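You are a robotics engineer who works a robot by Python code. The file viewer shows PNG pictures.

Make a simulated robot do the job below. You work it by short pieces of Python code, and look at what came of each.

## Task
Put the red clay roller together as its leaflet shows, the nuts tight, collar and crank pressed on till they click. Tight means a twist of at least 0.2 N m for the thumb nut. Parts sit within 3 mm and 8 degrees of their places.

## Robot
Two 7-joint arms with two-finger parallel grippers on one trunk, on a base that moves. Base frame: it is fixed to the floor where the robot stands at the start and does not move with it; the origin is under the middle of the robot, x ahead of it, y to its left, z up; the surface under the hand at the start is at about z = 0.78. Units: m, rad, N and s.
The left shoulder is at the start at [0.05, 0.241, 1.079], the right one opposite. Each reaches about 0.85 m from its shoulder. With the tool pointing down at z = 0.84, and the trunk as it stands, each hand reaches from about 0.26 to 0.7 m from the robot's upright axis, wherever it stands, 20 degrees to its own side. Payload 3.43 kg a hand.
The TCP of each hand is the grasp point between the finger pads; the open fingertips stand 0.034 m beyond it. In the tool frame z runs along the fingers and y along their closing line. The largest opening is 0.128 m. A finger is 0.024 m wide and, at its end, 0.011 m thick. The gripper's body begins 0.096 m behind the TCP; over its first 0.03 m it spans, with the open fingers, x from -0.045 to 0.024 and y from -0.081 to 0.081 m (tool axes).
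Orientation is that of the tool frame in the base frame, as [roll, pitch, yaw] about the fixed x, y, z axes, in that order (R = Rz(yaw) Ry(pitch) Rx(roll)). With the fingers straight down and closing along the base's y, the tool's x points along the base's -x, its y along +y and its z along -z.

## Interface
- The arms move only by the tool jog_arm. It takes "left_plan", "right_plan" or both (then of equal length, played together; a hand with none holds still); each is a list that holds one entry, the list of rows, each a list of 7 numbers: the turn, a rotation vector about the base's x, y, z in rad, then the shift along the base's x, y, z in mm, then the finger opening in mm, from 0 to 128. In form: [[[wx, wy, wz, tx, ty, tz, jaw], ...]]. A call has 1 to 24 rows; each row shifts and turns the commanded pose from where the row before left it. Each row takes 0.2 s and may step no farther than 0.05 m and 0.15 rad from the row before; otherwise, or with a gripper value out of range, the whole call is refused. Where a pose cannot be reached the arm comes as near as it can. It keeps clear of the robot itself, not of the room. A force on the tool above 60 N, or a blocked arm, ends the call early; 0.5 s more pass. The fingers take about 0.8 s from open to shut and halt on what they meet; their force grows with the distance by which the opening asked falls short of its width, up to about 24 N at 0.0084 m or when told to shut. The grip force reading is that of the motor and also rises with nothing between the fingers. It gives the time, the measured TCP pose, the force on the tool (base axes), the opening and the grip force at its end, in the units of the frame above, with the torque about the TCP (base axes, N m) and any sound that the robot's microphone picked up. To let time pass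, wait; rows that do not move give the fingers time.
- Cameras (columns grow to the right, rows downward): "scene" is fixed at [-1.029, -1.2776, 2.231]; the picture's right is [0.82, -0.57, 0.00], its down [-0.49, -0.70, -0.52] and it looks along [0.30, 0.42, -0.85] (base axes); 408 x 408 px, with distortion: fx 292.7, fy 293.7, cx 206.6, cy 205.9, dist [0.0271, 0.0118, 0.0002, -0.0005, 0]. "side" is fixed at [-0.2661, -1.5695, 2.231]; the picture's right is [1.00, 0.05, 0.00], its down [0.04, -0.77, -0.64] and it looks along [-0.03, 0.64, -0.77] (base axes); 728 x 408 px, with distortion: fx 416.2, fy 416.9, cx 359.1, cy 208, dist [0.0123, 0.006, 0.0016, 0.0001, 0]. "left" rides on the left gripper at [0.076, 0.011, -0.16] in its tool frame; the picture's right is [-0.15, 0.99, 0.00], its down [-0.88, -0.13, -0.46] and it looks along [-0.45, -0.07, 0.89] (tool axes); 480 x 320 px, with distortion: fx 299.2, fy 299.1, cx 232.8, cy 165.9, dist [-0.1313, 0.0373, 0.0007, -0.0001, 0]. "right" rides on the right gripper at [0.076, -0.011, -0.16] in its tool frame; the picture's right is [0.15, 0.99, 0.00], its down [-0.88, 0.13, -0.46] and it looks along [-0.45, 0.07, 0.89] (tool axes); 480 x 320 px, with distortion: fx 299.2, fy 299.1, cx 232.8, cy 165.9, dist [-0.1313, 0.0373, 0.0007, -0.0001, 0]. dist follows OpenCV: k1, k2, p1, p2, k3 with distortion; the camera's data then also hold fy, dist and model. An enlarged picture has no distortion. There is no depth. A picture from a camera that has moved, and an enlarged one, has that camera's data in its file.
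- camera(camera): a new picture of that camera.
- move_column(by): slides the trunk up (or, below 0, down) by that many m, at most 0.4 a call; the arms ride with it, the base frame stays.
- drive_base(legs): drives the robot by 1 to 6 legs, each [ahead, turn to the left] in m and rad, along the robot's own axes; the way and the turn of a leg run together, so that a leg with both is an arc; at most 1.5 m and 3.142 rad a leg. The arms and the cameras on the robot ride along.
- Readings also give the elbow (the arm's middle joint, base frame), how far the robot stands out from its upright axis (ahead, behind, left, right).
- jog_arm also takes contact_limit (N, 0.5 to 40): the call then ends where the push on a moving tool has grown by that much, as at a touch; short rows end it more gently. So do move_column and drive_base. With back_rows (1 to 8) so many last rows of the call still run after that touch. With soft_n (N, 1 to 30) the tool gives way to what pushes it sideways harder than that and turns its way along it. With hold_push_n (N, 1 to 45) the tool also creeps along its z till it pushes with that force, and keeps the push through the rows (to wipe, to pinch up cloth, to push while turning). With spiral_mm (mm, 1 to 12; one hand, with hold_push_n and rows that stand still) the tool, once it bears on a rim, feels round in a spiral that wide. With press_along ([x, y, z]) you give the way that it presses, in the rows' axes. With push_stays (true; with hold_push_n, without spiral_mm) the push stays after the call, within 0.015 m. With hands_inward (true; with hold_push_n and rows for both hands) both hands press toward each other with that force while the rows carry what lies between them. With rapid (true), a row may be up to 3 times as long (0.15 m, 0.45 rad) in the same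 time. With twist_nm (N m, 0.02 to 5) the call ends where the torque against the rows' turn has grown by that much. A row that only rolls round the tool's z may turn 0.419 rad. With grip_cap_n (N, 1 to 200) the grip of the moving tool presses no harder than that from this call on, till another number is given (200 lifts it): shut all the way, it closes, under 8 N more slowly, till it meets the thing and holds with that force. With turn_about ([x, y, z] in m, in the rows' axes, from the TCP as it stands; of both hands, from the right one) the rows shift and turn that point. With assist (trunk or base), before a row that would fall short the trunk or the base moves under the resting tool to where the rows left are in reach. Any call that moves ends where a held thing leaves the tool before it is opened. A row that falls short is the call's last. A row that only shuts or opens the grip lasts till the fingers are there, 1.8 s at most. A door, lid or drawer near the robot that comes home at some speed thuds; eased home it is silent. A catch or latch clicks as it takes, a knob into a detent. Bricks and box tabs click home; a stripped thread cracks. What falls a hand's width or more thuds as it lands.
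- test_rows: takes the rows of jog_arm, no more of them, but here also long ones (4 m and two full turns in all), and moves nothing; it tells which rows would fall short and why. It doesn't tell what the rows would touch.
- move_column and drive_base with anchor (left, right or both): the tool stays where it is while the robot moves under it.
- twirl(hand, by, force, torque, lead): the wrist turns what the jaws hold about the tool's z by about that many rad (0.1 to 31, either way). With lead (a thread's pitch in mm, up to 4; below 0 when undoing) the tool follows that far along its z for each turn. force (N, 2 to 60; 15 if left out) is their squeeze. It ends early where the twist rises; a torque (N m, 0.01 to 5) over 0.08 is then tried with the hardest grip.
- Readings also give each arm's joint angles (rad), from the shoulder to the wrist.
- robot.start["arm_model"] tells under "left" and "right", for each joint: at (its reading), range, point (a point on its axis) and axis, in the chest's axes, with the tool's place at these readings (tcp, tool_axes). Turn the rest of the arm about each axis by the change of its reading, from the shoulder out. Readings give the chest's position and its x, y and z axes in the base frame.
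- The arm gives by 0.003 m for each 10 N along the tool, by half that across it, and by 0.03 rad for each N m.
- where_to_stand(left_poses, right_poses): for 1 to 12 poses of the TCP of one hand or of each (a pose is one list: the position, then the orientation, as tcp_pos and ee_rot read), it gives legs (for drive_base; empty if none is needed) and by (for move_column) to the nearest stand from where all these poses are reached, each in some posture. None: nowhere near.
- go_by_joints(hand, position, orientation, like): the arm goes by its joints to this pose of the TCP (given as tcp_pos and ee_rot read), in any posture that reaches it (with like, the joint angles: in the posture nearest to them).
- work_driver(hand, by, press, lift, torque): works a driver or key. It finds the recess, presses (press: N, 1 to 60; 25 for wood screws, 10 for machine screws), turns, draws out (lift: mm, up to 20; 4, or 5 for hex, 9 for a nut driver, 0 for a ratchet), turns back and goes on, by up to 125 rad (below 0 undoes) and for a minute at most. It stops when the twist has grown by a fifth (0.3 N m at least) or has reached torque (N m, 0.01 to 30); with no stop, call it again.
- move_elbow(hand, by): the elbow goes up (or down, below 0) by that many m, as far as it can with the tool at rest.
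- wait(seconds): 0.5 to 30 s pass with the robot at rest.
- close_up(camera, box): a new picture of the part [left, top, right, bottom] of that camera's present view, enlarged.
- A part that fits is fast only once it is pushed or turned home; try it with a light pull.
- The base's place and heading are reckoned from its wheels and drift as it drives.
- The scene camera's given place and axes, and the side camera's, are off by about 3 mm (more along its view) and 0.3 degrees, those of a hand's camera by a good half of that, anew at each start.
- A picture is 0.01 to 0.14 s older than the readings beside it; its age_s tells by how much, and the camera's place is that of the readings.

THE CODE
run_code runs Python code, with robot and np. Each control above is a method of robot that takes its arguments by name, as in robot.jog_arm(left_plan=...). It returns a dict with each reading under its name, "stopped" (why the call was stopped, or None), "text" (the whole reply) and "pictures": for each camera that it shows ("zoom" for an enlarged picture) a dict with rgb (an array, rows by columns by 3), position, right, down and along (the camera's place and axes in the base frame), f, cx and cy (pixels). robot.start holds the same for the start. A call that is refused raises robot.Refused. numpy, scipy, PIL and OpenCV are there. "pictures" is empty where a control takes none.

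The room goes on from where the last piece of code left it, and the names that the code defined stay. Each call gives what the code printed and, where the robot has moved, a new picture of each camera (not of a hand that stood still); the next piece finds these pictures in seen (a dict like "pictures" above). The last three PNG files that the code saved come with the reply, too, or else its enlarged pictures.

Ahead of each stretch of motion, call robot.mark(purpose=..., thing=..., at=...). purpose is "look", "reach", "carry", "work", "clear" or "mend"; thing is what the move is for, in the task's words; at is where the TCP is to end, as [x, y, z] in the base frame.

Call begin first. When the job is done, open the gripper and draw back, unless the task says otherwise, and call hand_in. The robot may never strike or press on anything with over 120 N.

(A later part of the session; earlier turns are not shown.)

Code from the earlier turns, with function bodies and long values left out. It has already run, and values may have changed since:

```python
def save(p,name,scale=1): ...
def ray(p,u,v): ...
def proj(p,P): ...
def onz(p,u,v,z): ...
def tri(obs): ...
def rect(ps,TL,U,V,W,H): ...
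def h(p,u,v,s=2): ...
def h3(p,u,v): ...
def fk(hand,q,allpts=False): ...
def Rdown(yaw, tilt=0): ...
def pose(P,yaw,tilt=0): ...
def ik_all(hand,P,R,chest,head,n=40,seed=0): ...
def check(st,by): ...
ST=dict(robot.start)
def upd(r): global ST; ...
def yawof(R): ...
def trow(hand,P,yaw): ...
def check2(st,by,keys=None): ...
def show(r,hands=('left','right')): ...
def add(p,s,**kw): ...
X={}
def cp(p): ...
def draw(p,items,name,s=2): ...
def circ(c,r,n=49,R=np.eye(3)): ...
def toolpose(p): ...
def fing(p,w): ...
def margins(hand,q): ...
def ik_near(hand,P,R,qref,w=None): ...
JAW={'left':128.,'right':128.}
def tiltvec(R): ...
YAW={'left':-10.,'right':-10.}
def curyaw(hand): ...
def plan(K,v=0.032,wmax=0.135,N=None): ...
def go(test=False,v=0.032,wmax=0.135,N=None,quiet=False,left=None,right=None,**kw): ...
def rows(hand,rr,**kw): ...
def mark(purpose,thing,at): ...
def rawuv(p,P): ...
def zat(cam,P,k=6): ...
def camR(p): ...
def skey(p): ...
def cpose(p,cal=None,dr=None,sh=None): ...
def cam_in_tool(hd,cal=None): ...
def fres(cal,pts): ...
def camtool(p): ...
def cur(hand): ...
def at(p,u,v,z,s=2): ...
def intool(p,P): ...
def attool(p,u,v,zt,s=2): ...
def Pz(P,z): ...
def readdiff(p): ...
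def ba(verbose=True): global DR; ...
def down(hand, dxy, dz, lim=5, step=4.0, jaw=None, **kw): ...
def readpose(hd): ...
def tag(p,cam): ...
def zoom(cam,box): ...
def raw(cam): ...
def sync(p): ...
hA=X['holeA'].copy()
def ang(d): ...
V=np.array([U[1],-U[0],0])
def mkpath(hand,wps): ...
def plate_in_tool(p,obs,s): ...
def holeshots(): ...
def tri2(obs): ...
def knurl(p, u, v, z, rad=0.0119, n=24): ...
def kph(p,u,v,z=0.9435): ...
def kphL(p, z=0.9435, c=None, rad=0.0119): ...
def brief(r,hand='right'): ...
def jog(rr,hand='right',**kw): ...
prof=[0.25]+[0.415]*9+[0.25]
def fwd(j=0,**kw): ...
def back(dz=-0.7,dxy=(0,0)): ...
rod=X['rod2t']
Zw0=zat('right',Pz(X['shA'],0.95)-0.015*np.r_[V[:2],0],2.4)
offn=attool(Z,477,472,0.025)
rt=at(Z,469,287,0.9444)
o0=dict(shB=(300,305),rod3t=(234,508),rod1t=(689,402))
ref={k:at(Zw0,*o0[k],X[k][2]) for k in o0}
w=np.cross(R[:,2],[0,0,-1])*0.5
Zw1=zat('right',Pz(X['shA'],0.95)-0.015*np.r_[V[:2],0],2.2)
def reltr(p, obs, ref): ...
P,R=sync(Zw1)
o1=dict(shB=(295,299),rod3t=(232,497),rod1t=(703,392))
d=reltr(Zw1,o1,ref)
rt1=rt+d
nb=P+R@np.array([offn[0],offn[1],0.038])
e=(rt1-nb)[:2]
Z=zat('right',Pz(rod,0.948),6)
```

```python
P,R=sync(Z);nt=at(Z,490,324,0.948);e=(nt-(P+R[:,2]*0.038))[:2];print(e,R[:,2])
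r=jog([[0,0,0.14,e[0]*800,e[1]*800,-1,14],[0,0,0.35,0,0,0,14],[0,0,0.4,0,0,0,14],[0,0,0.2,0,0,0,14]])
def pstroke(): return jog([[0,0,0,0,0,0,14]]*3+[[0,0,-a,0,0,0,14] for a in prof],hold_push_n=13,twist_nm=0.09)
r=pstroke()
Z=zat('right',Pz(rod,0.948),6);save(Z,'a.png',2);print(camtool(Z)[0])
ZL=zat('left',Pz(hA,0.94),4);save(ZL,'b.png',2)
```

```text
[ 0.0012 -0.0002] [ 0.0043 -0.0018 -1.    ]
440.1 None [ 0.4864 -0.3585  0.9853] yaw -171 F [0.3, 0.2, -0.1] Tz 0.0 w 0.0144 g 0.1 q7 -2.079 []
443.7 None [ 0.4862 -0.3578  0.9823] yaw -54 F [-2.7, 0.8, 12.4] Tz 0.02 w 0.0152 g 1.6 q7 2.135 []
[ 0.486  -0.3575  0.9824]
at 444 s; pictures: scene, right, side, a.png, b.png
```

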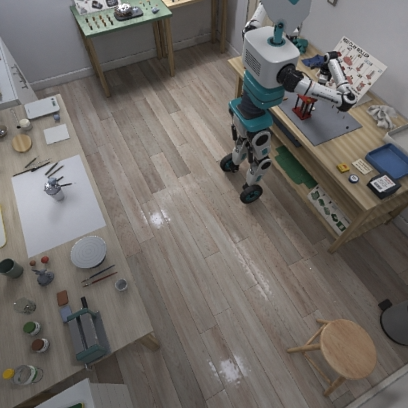

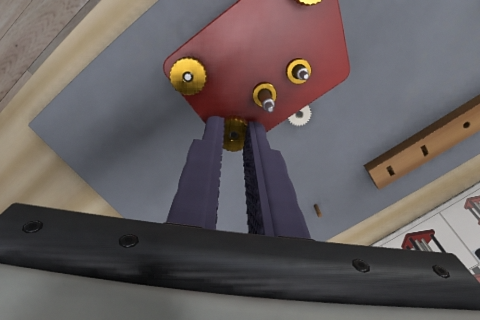

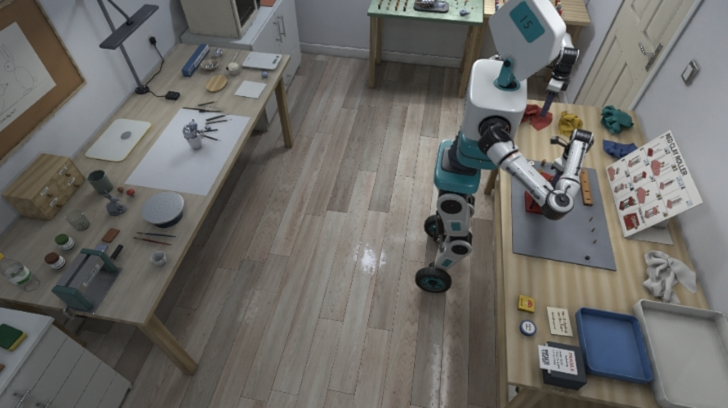

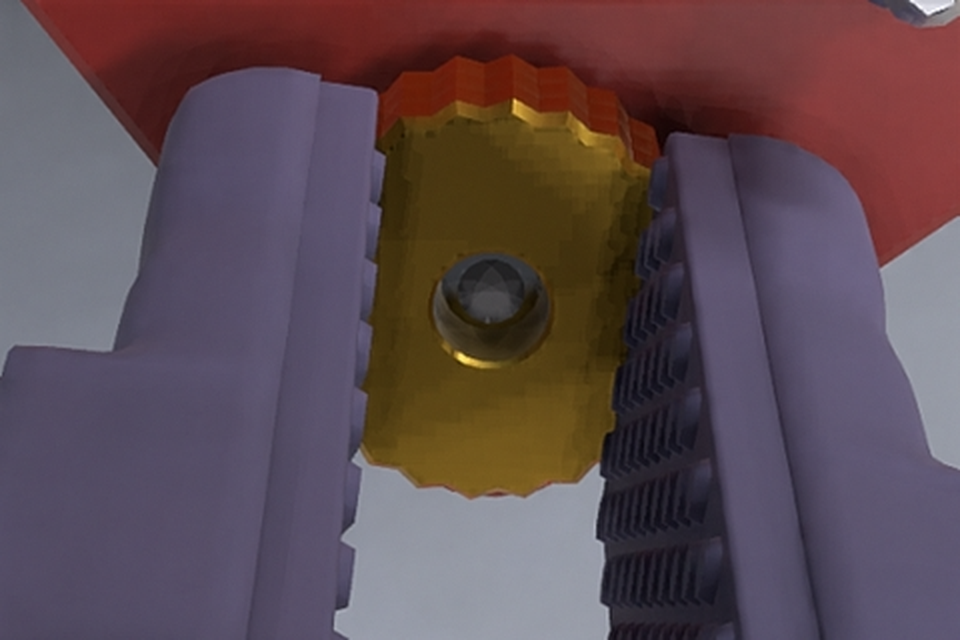

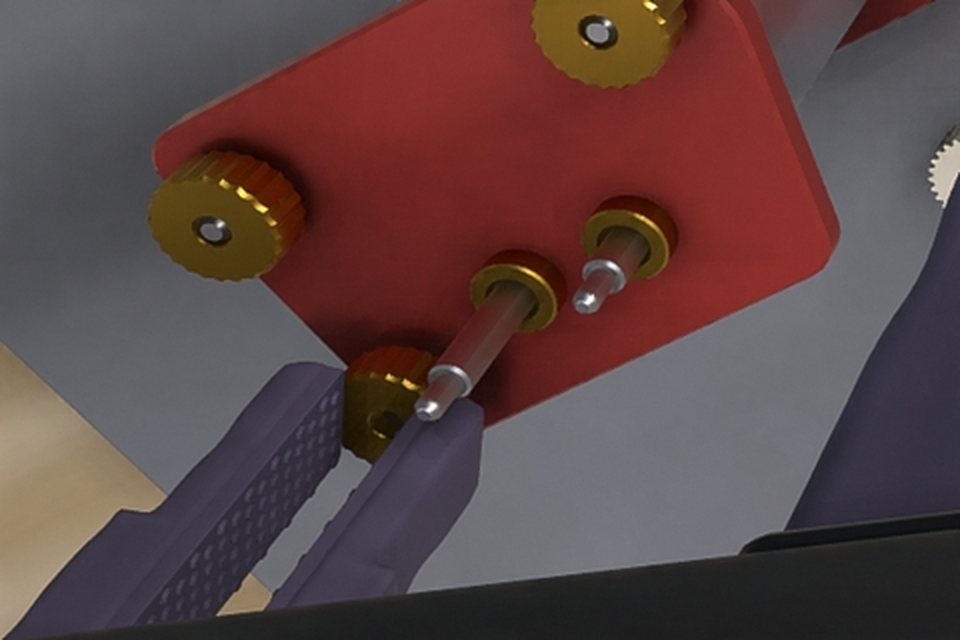

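```python
def pback(): return jog([[0,0,0,0,0,6.5,14],[0,0,0,0,0,0,14]]+[[0,0,a,0,0,0,14] for a in prof])
for i in range(7):
    pback();r=pstroke()
    if r['stopped'] or r['right_ft_torque'][2]>0.075 or r['right_grip_width']>0.0175 or np.linalg.norm(r['right_force'][:2])>7: break
Z=zat('right',Pz(rod,0.945),6);save(Z,'a.png',2);print(camtool(Z)[0])
ZL=zat('left',Pz(hA,0.94),4);save(ZL,'b.png',2)
```

```text
446.8 None [ 0.4879 -0.358   0.9823] yaw -171 F [0.4, 0.1, -0.3] Tz 0.01 w 0.0141 g 0.1 q7 -2.084 []
450.4 None [ 0.4861 -0.3571  0.9803] yaw -54 F [-2.9, 1.1, 11.0] Tz 0.02 w 0.0142 g 0.1 q7 2.136 []
453.3 None [ 0.4867 -0.3571  0.9821] yaw -171 F [0.4, -0.3, 0.5] Tz 0.04 w 0.0148 g 0.0 q7 -2.08 []
456.9 None [ 0.486  -0.3574  0.9816] yaw -54 F [-2.4, 0.2, 15.4] Tz 0.0 w 0.0148 g 0.4 q7 2.135 []
459.9 None [ 0.4848 -0.3586  0.981 ] yaw -171 F [-0.1, 1.3, -0.6] Tz 0.01 w 0.0148 g 0.0 q7 -2.084 []
463.4 None [ 0.486  -0.3576  0.98  ] yaw -53 F [-3.6, 0.6, 11.9] Tz -0.02 w 0.0149 g 1.3 q7 2.129 []
466.5 None [ 0.4871 -0.3577  0.9808] yaw -171 F [-0.2, -0.1, -0.3] Tz -0.01 w 0.0144 g 0.0 q7 -2.087 []
470.1 None [ 0.4859 -0.3575  0.9786] yaw -54 F [-3.5, 0.8, 12.0] Tz -0.02 w 0.0143 g 0.1 q7 2.135 []
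473.1 None [ 0.4863 -0.3587  0.9793] yaw -171 F [0.2, 0.2, -0.6] Tz -0.01 w 0.0144 g 0.0 q7 -2.086 []
476.1 stopped in row 11 (right hand): the torque grew by the amount asked; the commanded pose is now the measured one [ 0.4862 -0.3596  0.9787] yaw 34 F [-0.5, 0.0, -0.5] Tz 0.05 w 0.0144 g 0.1 q7 0.609 []
[ 0.487  -0.3586  0.9792]
at 476 s; pictures: scene, right, side, a.png, b.png
```

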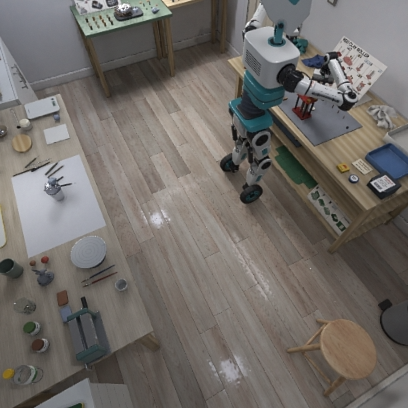

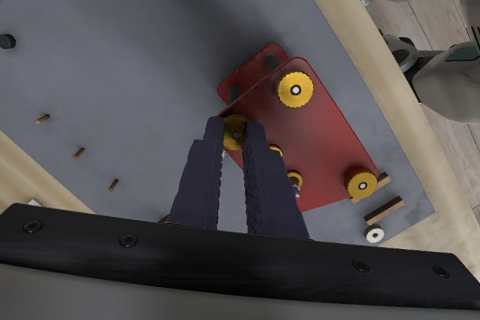

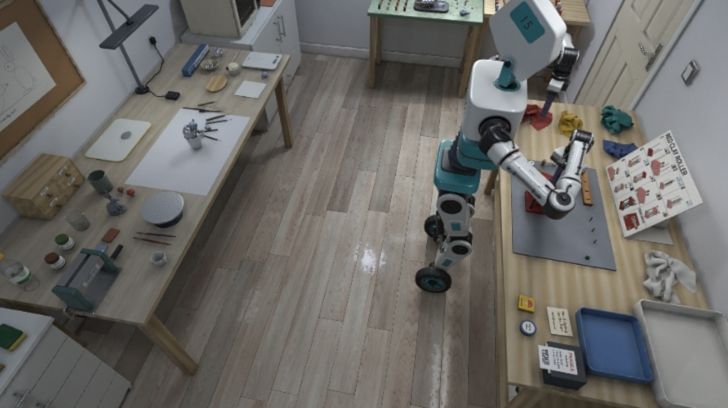

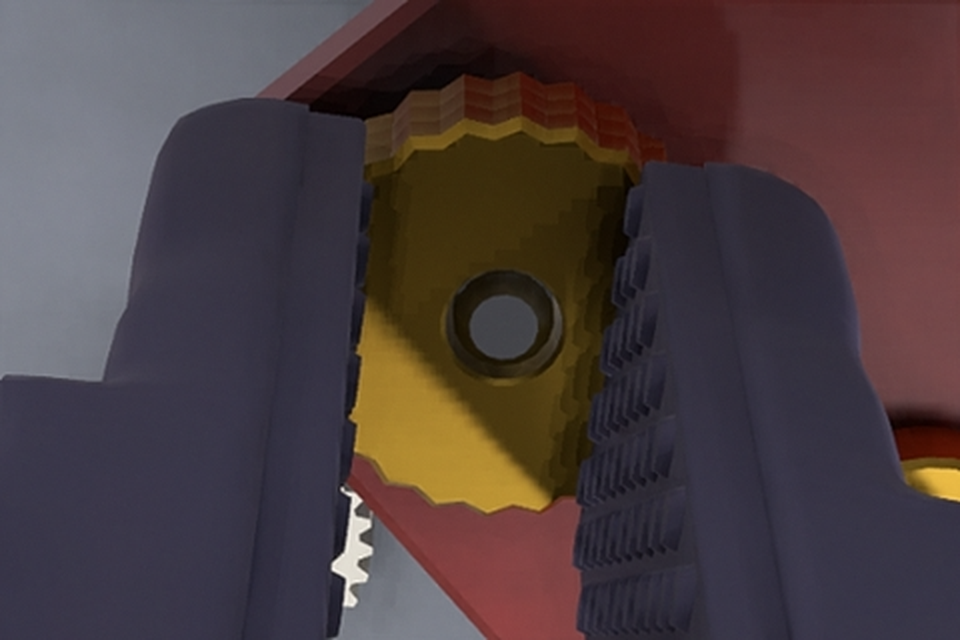

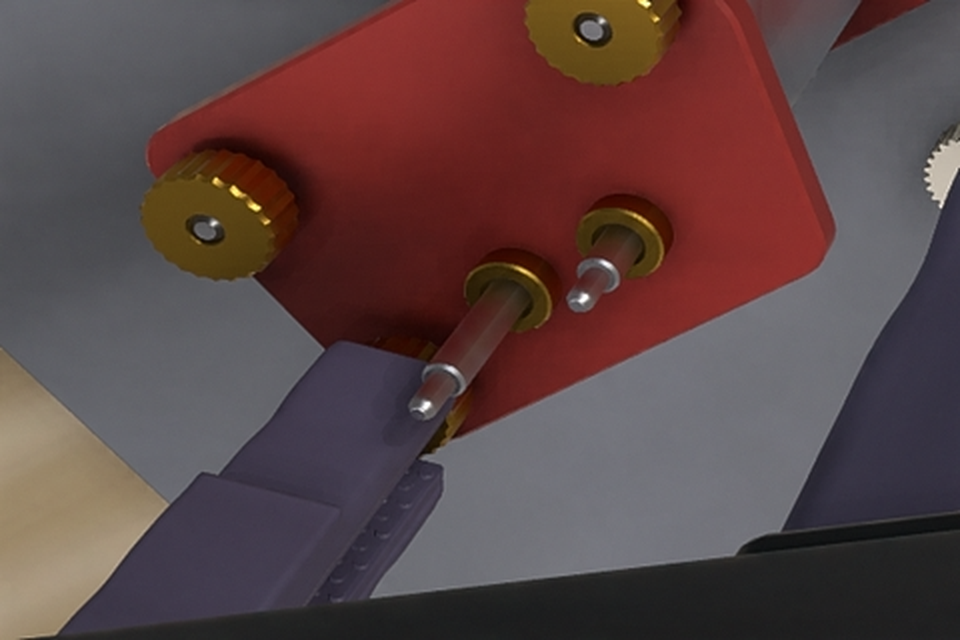

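```python
P,R=sync(Z);nt=at(Z,504,325,0.9444);e=(nt-(P+R[:,2]*0.035))[:2];print(e,kph(Z,504,325,0.9444))
r=jog([[0,0,0,e[0]*500,e[1]*500,0,14]]+[[0,0,0,0,0,0,14]]*4+[[0,0,-0.052,0,0,0,14]]*11,hold_push_n=34,twist_nm=0.4)
Z=zat('right',Pz(rod,0.945),6);save(Z,'a.png',2);print(camtool(Z)[0])
ZL=zat('left',Pz(hA,0.94),4);save(ZL,'b.png',2)
```

```text
[-0.0013  0.0011] (np.float64(7.67), 4603)
482.1 stopped in row 16 (right hand): the torque grew by the amount asked; the commanded pose is now the measured one [ 0.4858 -0.3599  0.9786] yaw 8 F [1.5, -0.4, 1.3] Tz 0.0 w 0.0143 g 0.1 q7 1.063 []
[ 0.4864 -0.3593  0.9787]
at 482 s; pictures: scene, right, side, a.png, b.png
```

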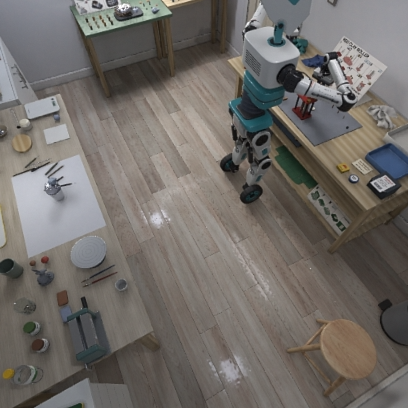

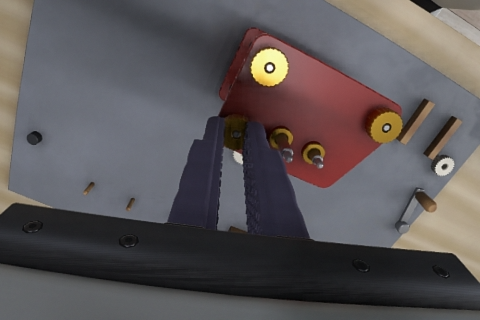

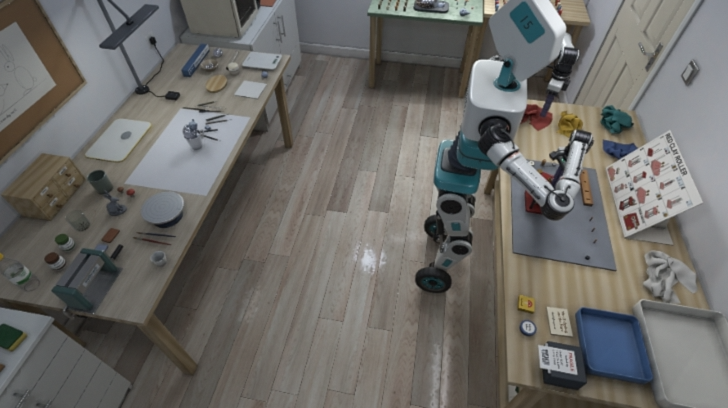

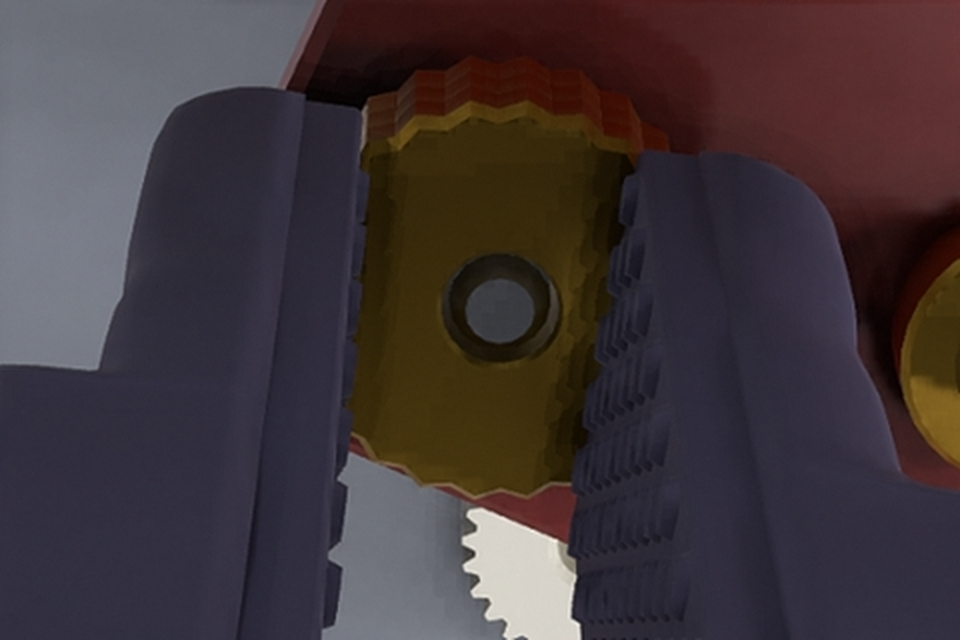

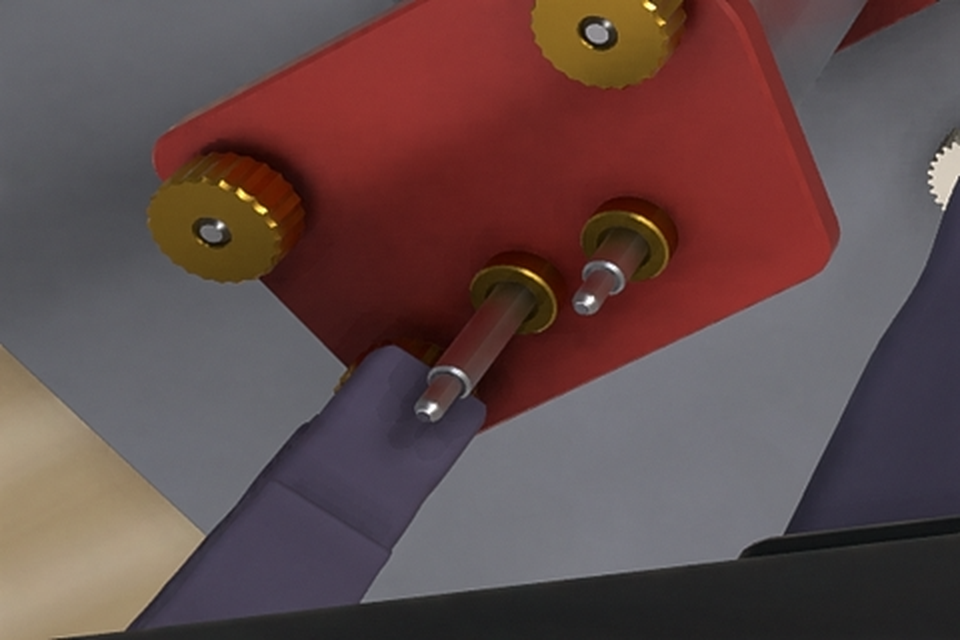

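```python
print([l for l in r['text'].split('\n') if not l.startswith(('t:','left_','right_','trunk','robot x','stands','chest'))])
def brief(r,hand='right'):
    upd(r);p,R=cur(hand);print(r['t'],r['stopped'],np.round(p,4),'yaw %.1f'%yawof(R),'F',r[hand+'_force'],'T',r[hand+'_ft_torque'],'w',r[hand+'_grip_width'],'g',r[hand+'_grip_force'],'q7',r[hand+'_joint angles'][6],[l for l in r['text'].split('\n') if not l.startswith(('t:','left','right','trunk','robot x','stands','chest','stopped'))])
P,R=sync(Z);YAW['right']=yawof(R);JAW['right']=14
g1=X['gear1']
mark('reach','first gear',Pz(g1,0.826))
wp=[(P+[0.002,-0.002,0.035],15,14),(np.array([0.525,-0.35,1.025]),70,26),(np.array([0.566,-0.325,0.98]),140,42),(Pz(g1,0.915)+[0.001,0,0],171,44),(Pz(g1,0.885),171,44)]
if go(right=wp,test=True):
    go(right=wp)
    jog([[0,0,0,0,0,-13,44],[0,0,0,0,0,-10,44],[0,0,0,0,0,-6,44]],contact_limit=6)
Z=zat('right',g1,5);save(Z,'a.png',2);print(camtool(Z)[0])
ZL=raw('left');save(ZL,'b.png',2)
```

```text
["right joints allow a turn about the tool's z of: [1.92, -4.014]", 'stopped in row 16 (right hand): the torque grew by the amount asked; the commanded pose is now the measured one']
25 rows: every row is in reach
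t 488.6 stopped None
right [ 0.5627 -0.3219  0.8841] yaw 170.89 z [ 0.0042  0.0009 -1.    ] F [0.5, -0.9, -0.1] T [0.01, 0.0, 0.0] w 0.0442 g 0.1 q [1.318, 0.557, -1.529, 1.824, 1.337, -1.531, -1.888]
  > right joints allow a turn about the tool's z of: [5.061, -1.047]
490.1 None [ 0.5642 -0.323   0.8551] yaw 170.9 F [-0.7, -0.3, 0.3] T [-0.02, 0.01, 0.01] w 0.0442 g 0.0 q7 -1.904 []
[ 0.5642 -0.3224  0.855 ]
at 490 s; pictures: scene, right, side, a.png, b.png
```

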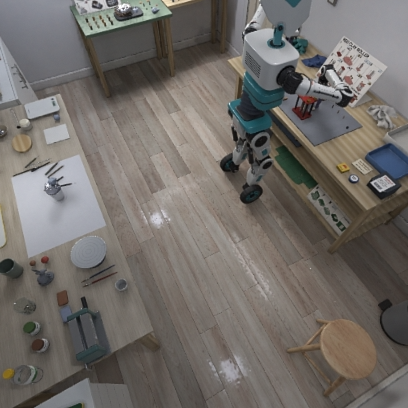

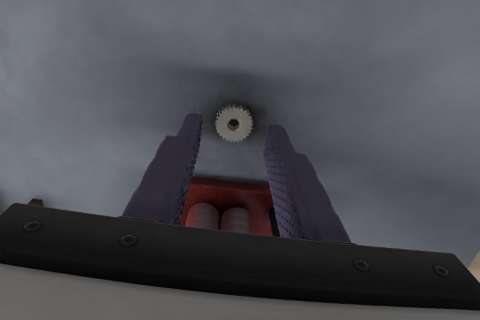

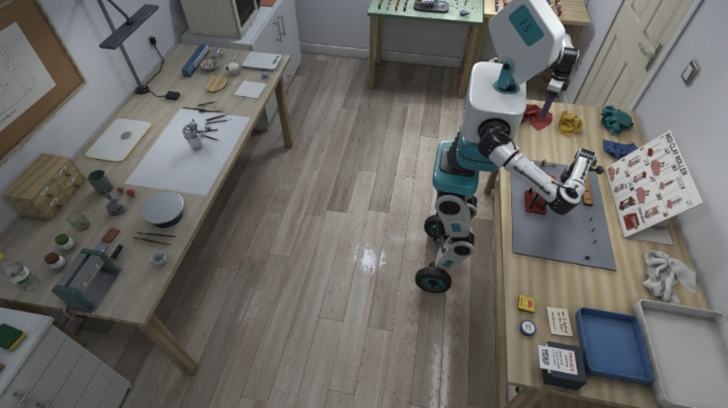

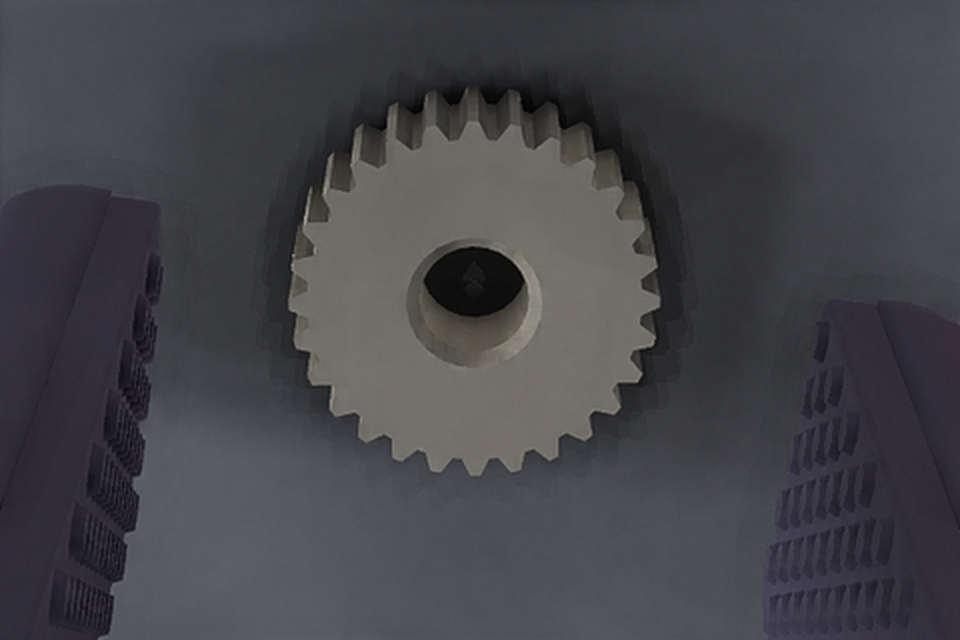

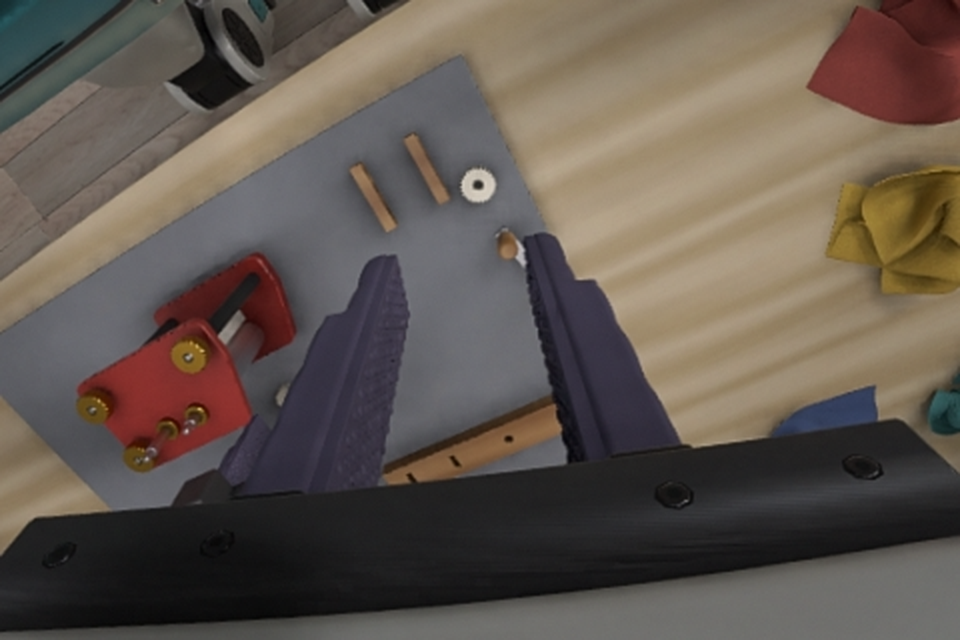

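```python
from scipy.ndimage import map_coordinates
def gsig(p,c,rad):
    q=cp(p);im=np.asarray(p['rgb']).astype(float).mean(2);th=np.radians(np.arange(0,360,0.5));sig=0
    for rr in (rad-0.0002,rad,rad+0.0002):
        uv=proj(q,c+np.c_[np.cos(th),np.sin(th),0*th]*rr);sig=sig+map_coordinates(im,[uv[:,1],uv[:,0]],order=1)
    return th,sig/3
P,R=sync(Z)
c=at(Z,474,302,0.7987);print(c,'OD',np.linalg.norm(at(Z,289,304,0.7987)-at(Z,661,302,0.7987)))
th,sig=gsig(Z,c,0.0138);F=np.abs(np.fft.rfft(sig));print(np.argsort(-F[10:60])[:3]+10)
e=(c-(P+R[:,2]*0.056))[:2];print(e,R[:,2]);e*=0.8;dz=P[2]-0.8262
r=jog([[0,0,0,e[0]*500,e[1]*500,-dz*250,42],[0,0,0,e[0]*500,e[1]*500,-dz*250,41],[0,0,0,0,0,-dz*250,40],[0,0,0,0,0,-dz*250,39]],contact_limit=5)
Z=zat('right',g1,5);P,R=sync(Z);save(Z,'a.png',2);print(P,intool(Z,c))
```

```text
[ 0.5647 -0.3227  0.7987] OD 0.028488627891991854
[28 56 25]
[ 0.0003 -0.0003] [ 0.0033 -0.0007 -1.    ]
492.3 None [ 0.5634 -0.3248  0.8271] yaw 170.9 F [1.1, 0.2, -0.6] T [0.05, -0.01, 0.01] w 0.0392 g 0.0 q7 -1.922 []
[ 0.5633 -0.3238  0.8274] [ 0.0012 -0.0013  0.0287]
at 492 s; pictures: scene, right, side, a.png
```

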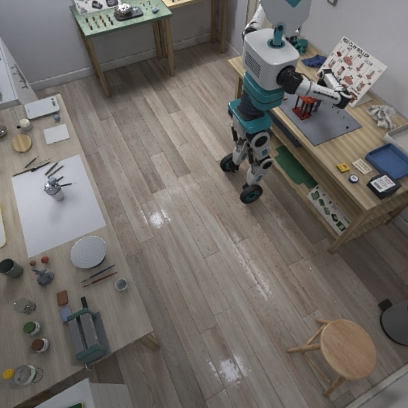

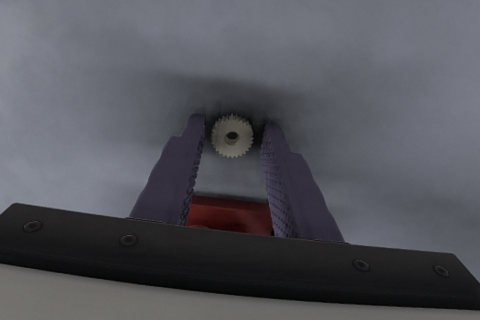

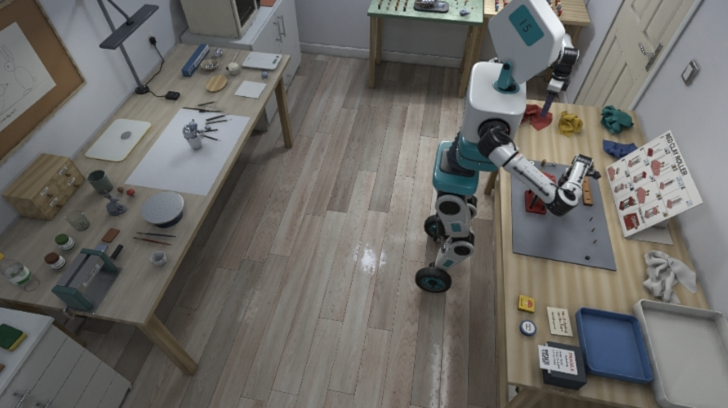

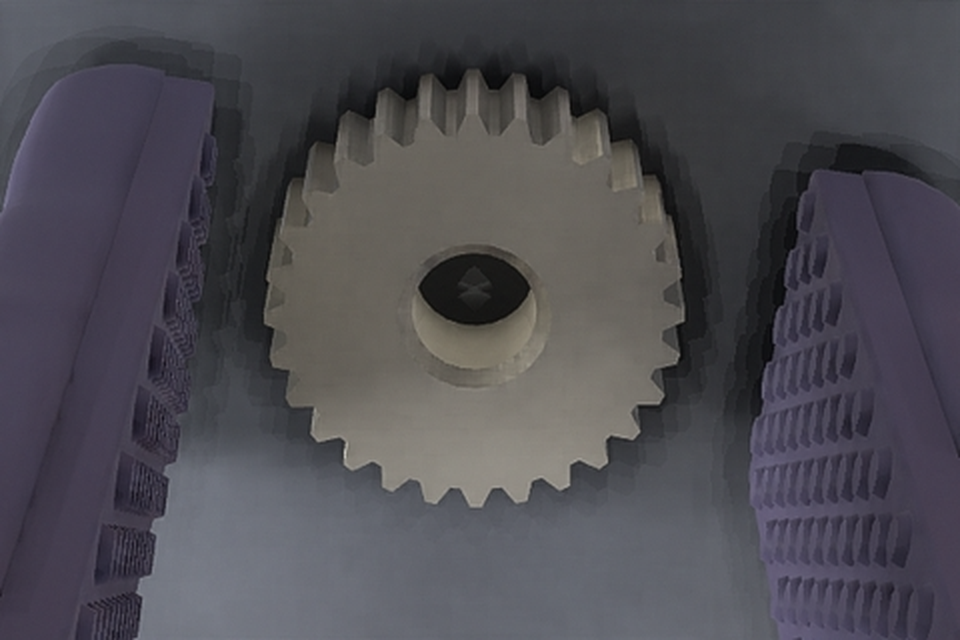

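```python
o=attool(Z,475,314,0.0287);print(o);e=R@np.array([o[0],o[1],0])*0.8
r=jog([[0,0,0,e[0]*1000,e[1]*1000,-1.2,35],[0,0,0,0,0,0,0]])
if ST['right_grip_force']<20: r=jog([[0,0,0,0,0,0,0]])
Zg=zat('right',g1,5);P,R=sync(Zg);save(Zg,'c.png',2);print(P);Pg=P.copy()
tgt=X['shA']+[-0.0006,0.0008,0]
mark('carry','first gear',Pz(tgt,0.972))
YAW['right']=171
wp=[(P+[0.001,0,0.07],171,0),(P+[0.0,0,0.15],150,0),(np.array([0.535,-0.324,1.04]),115,0),(Pz(tgt,1.045),81,0)]
if go(right=wp,test=True):
    go(right=wp)
    jog([[0,0,0,0,0,-10,0],[0,0,0,0,0,-7,0],[0,0,0,0,0,-4,0]])
Z=zat('right',Pz(tgt,0.96),4);save(Z,'a.png',2);print(camtool(Z)[0])
ZL=zat('left',Pz(tgt,0.96),4);save(ZL,'b.png',2)
```

```text
[ 0.0001 -0.0011  0.0287]
492.9 None [ 0.5634 -0.3242  0.8255] yaw 170.9 F [-1.1, 0.2, 0.2] T [0.03, 0.01, 0.01] w 0.0255 g 23.6 q7 -1.922 []
[ 0.5634 -0.3236  0.8256]
16 rows: every row is in reach
t 496.6 stopped None
right [ 0.4827 -0.322   1.0433] yaw 80.94 z [-0.0042 -0.0034 -1.    ] F [0.0, -0.6, -0.3] T [-0.02, -0.03, 0.0] w 0.0255 g 24.0 q [1.649, 0.654, -1.386, 2.135, 1.752, -1.738, -0.084]
  > right joints allow a turn about the tool's z of: [3.142, -2.793]
497.5 None [ 0.4831 -0.3238  1.0254] yaw 81.1 F [0.0, 0.3, -0.1] T [0.03, -0.02, -0.02] w 0.0255 g 24.0 q7 -0.089 []
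[ 0.4836 -0.3238  1.0249]
at 498 s; pictures: scene, right, side, c.png, a.png, b.png
```

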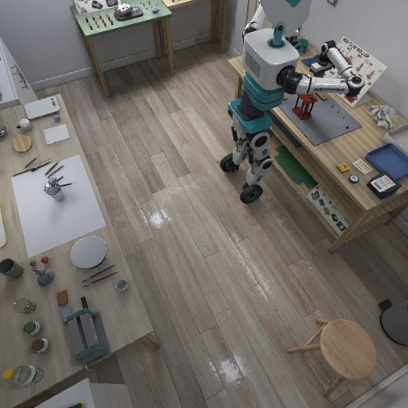

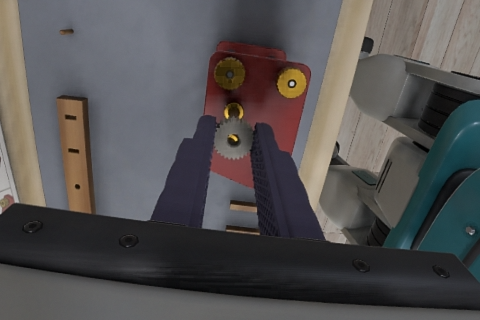

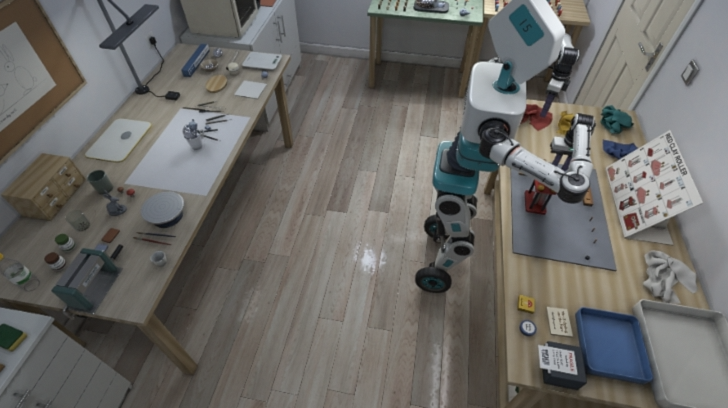

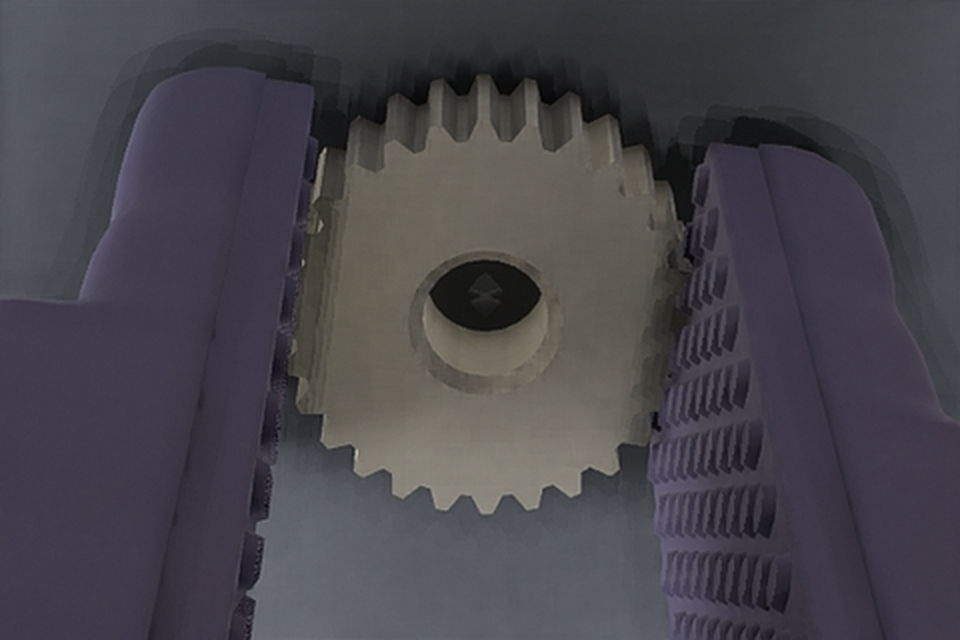

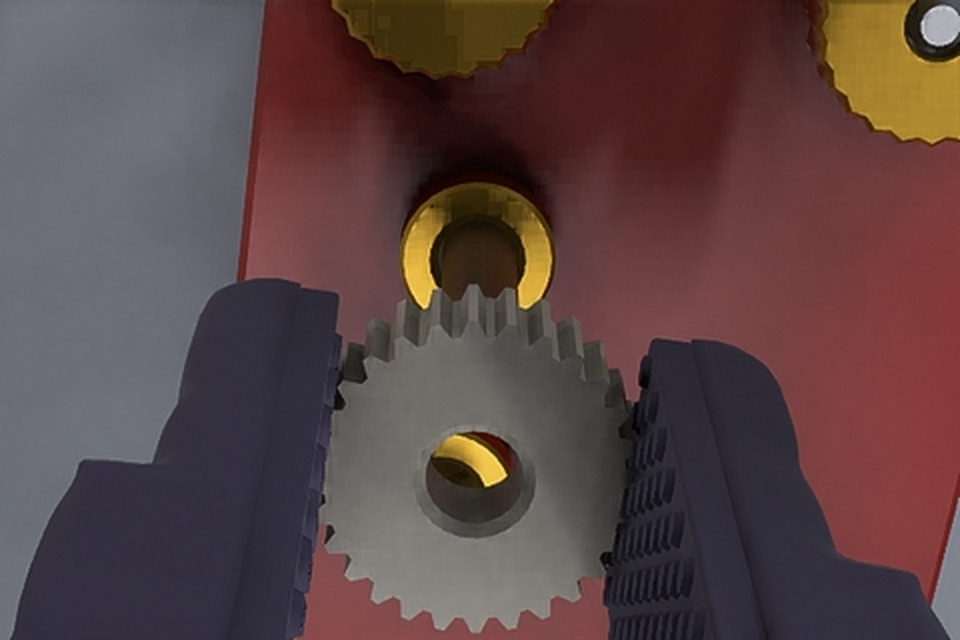

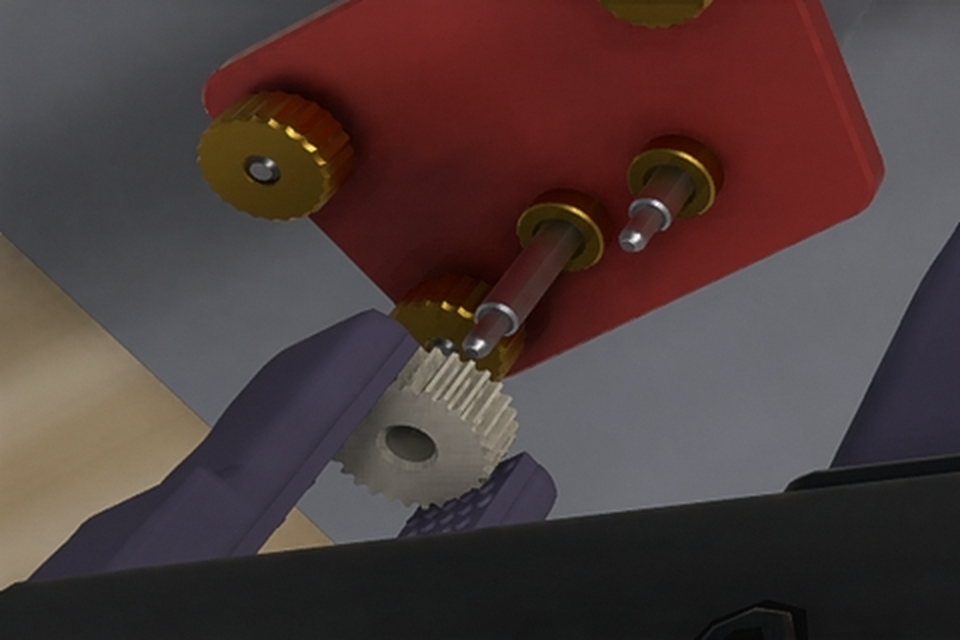

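```python
P,R=sync(Z)
offg=attool(Z,474,480,0.027);print(offg)
bu=at(Z,477.5,258,0.936);print(bu)
gt=tri2([(Z,474,480),(ZL,410,443)]);print('gear top',gt,intool(Z,gt))
gb=P+R@np.array([offg[0],offg[1],0.036]);print(gb,bu-gb,R[:,2])
w=np.cross(R[:,2],[0,0,-1])*0.6
e=(bu-gb-np.cross(w,R[:,2]*0.036))[:2]*0.7
r=jog([[*(w*0.5),e[0]*500,e[1]*500,-7,0],[*(w*0.5),e[0]*500,e[1]*500,-6,0],[0,0,0,0,0,-3,0]])
r=down('right',np.zeros(2),0.008,lim=4,step=2.7)
Z=zat('right',Pz(tgt,0.968),5);save(Z,'a.png',2);print(camtool(Z)[0])
```

```text
[-0.0005 -0.0001  0.027 ]
[ 0.483  -0.3243  0.936 ]
gear top [ 0.4839 -0.3231  0.9972] [-0.0009 -0.0002  0.0277]
[ 0.4837 -0.3234  0.9889] [-0.0006 -0.0009 -0.0529] [-0.0044 -0.0043 -1.    ]
498.6 None [ 0.4804 -0.3225  1.006 ] yaw 81.0 F [-0.5, -0.4, -0.4] T [0.01, 0.02, 0.01] w 0.0255 g 23.9 q7 -0.084 []
t 499.6 stopped None
right [ 0.482  -0.3234  1.0007] yaw 80.99 z [ 0.0007  0.0009 -1.    ] F [0.2, 1.3, -0.1] T [0.03, -0.02, 0.02] w 0.0255 g 23.9 q [1.56, 0.674, -1.445, 2.168, 1.63, -1.672, -0.091]
  > right joints allow a turn about the tool's z of: [3.142, -2.793]
cam pose [ 0.4828 -0.3228  1.0006]
[ 0.4828 -0.3228  1.0006]
at 500 s; pictures: scene, right, side, a.png
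```

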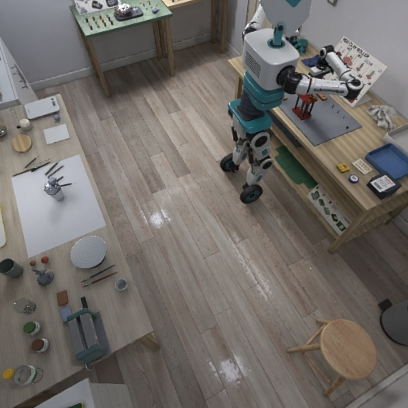

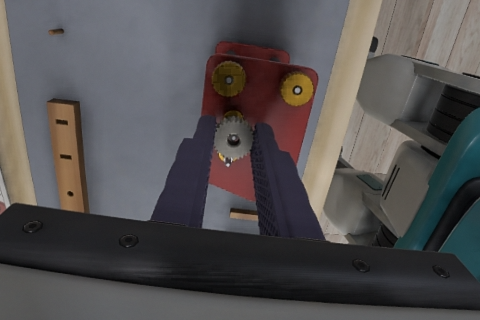

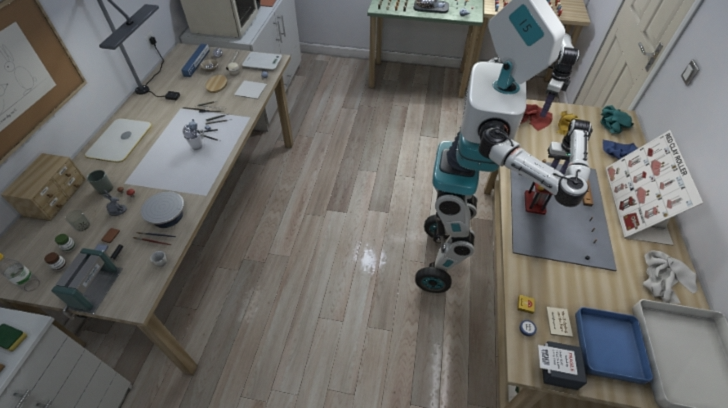

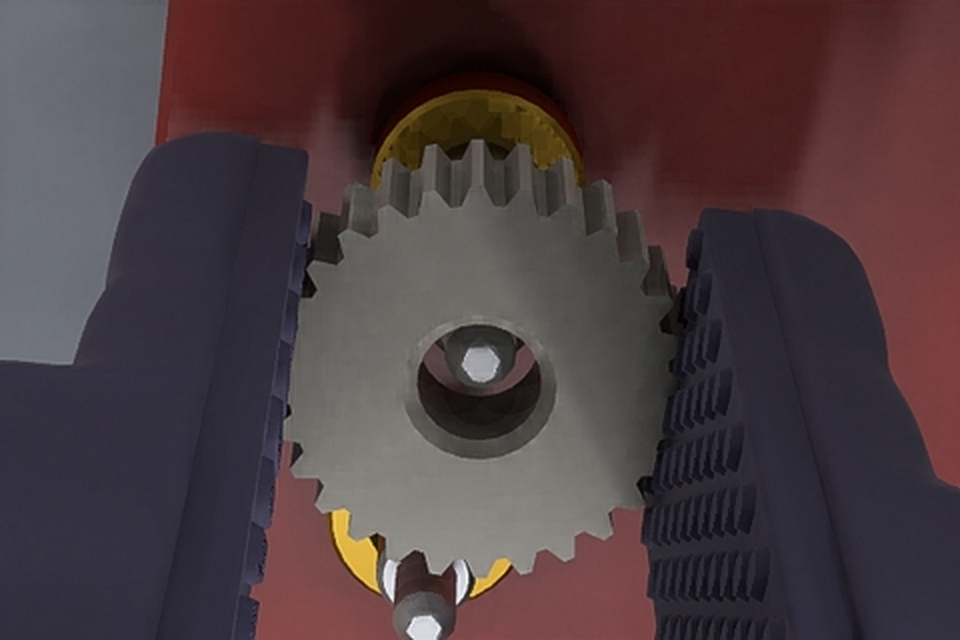

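```python
P,R=sync(Z)
pin=at(Z,480.5,363,0.9707);gc=P+R@attool(Z,479,386,0.0273);e=(pin-gc)[:2];print(e)
r=down('right',e*0.8,P[2]-0.968,lim=5,step=3.0)
Z=zat('right',Pz(tgt,cur('right')[0][2]-0.027),5);save(Z,'a.png',2);print(camtool(Z)[0])
ZL=zat('left',Pz(tgt,0.95),5);save(ZL,'b.png',2)
```

```text
[-0.0001 -0.0006]
t 502.3 stopped stopped in row 11 (right hand): the force on the tool changed by as much as was asked; the commanded pose now lies on the row's line, as far along as the tool got
right [ 0.4812 -0.3246  0.974 ] yaw 80.99 z [ 0.0007  0.0009 -1.    ] F [0.5, -0.4, 1.0] T [-0.02, -0.02, 0.0] w 0.0255 g 23.8 q [1.508, 0.681, -1.484, 2.178, 1.557, -1.635, -0.094]
  > right joints allow a turn about the tool's z of: [2.967, -2.793]
  > stopped in row 11 (right hand): the force on the tool changed by as much as was asked; the commanded pose now lies on the row's line, as far along as the tool got
cam pose [ 0.4819 -0.3245  0.9743]
[ 0.4819 -0.3245  0.9743]
at 502 s; pictures: scene, right, side, a.png, b.png
```

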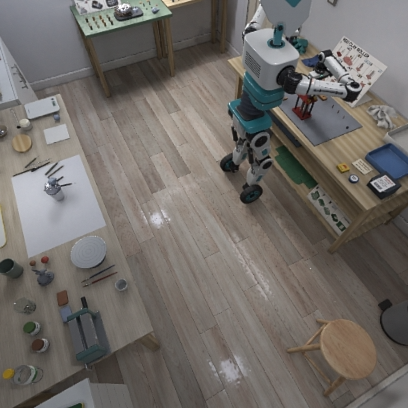

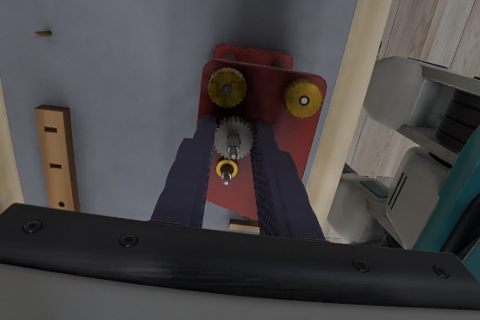

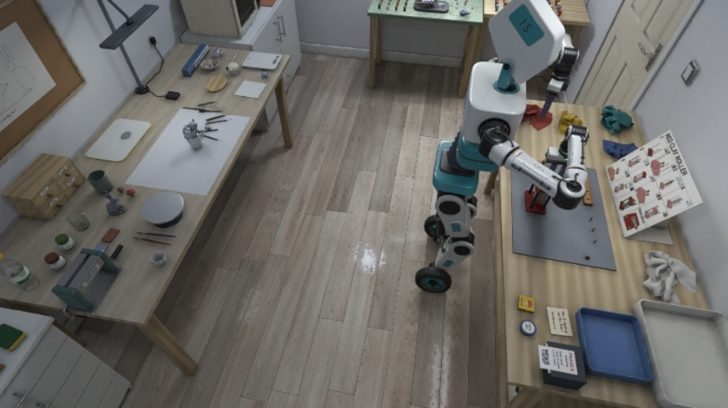

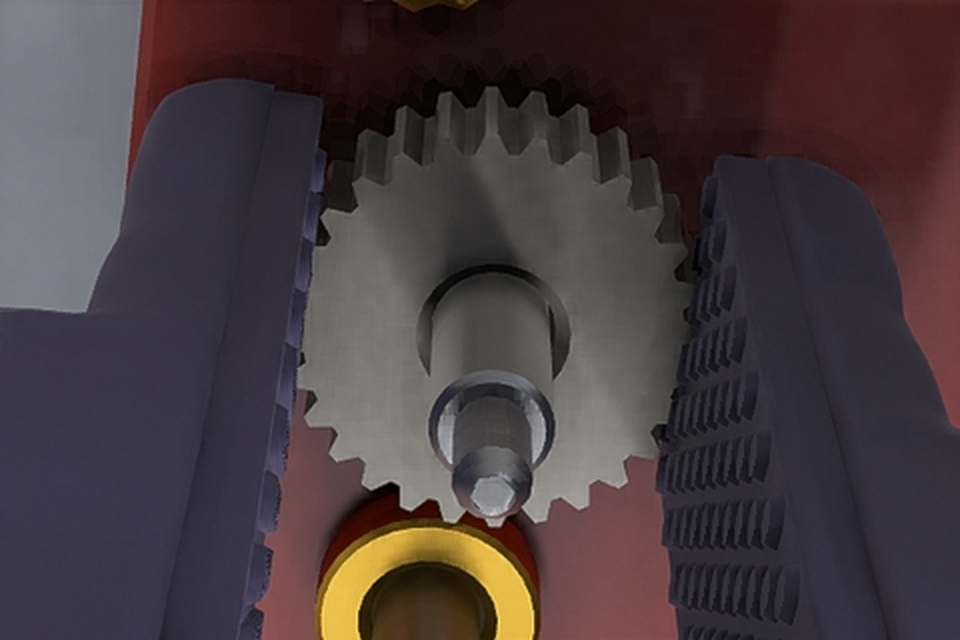

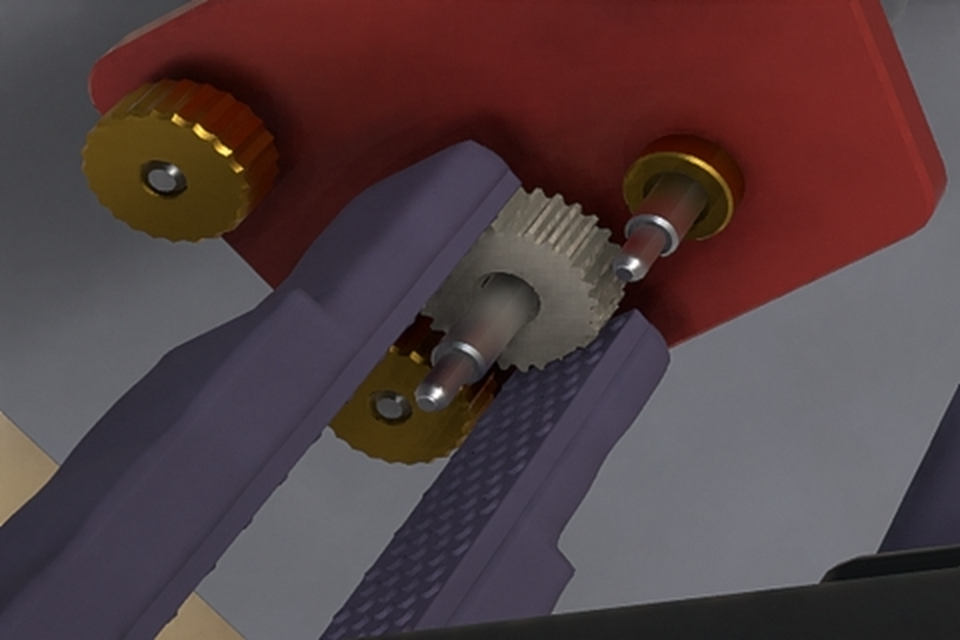

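```python
P,R=sync(Z)
pinA=tri2([(Z,491,494),(ZL,429,400)]);print('pin',pinA,intool(Z,pinA))
# gear top: the ray through the bore's middle meets the shaft axis
def onaxis(p,u,v,c):
    a0=at(p,u,v,0.9);a1=at(p,u,v,1.0);d=(a1-a0);t=np.dot(c[:2]-a0[:2],d[:2])/np.dot(d[:2],d[:2]);return a0+t*d
pinR=at(Z,491,494,0.9707)
print('gear top',onaxis(Z,493,335,pinR),'shoulder',onaxis(Z,492,428,pinR))
tt=at(Z,492,136,0.9465);print('tooth bottom',onaxis(Z,492,88,tt))
pl=at(ZL,625,273,0.955);print('bushB top',onaxis(ZL,679,194,pl),'shoulderB',onaxis(ZL,650,234,pl))
pl=at(ZL,429,400,0.9707);print('gear top L',onaxis(ZL,507,302,pl),'shoulder',onaxis(ZL,458,365,pl))
```

```text
pin [ 0.4824 -0.3237  0.9721] [-0.0009 -0.0004  0.0022]
gear top [ 0.4821 -0.3231  0.9455] shoulder [ 0.4822 -0.3231  0.9609]
tooth bottom [ 0.482  -0.3376  0.9363]
bushB top [ 0.4882 -0.2985  0.9347] shoulderB [ 0.4882 -0.2985  0.9454]
gear top L [ 0.4833 -0.325   0.947 ] shoulder [ 0.4832 -0.3251  0.9624]
at 502 s; pictures: none, as the robot has not moved
```

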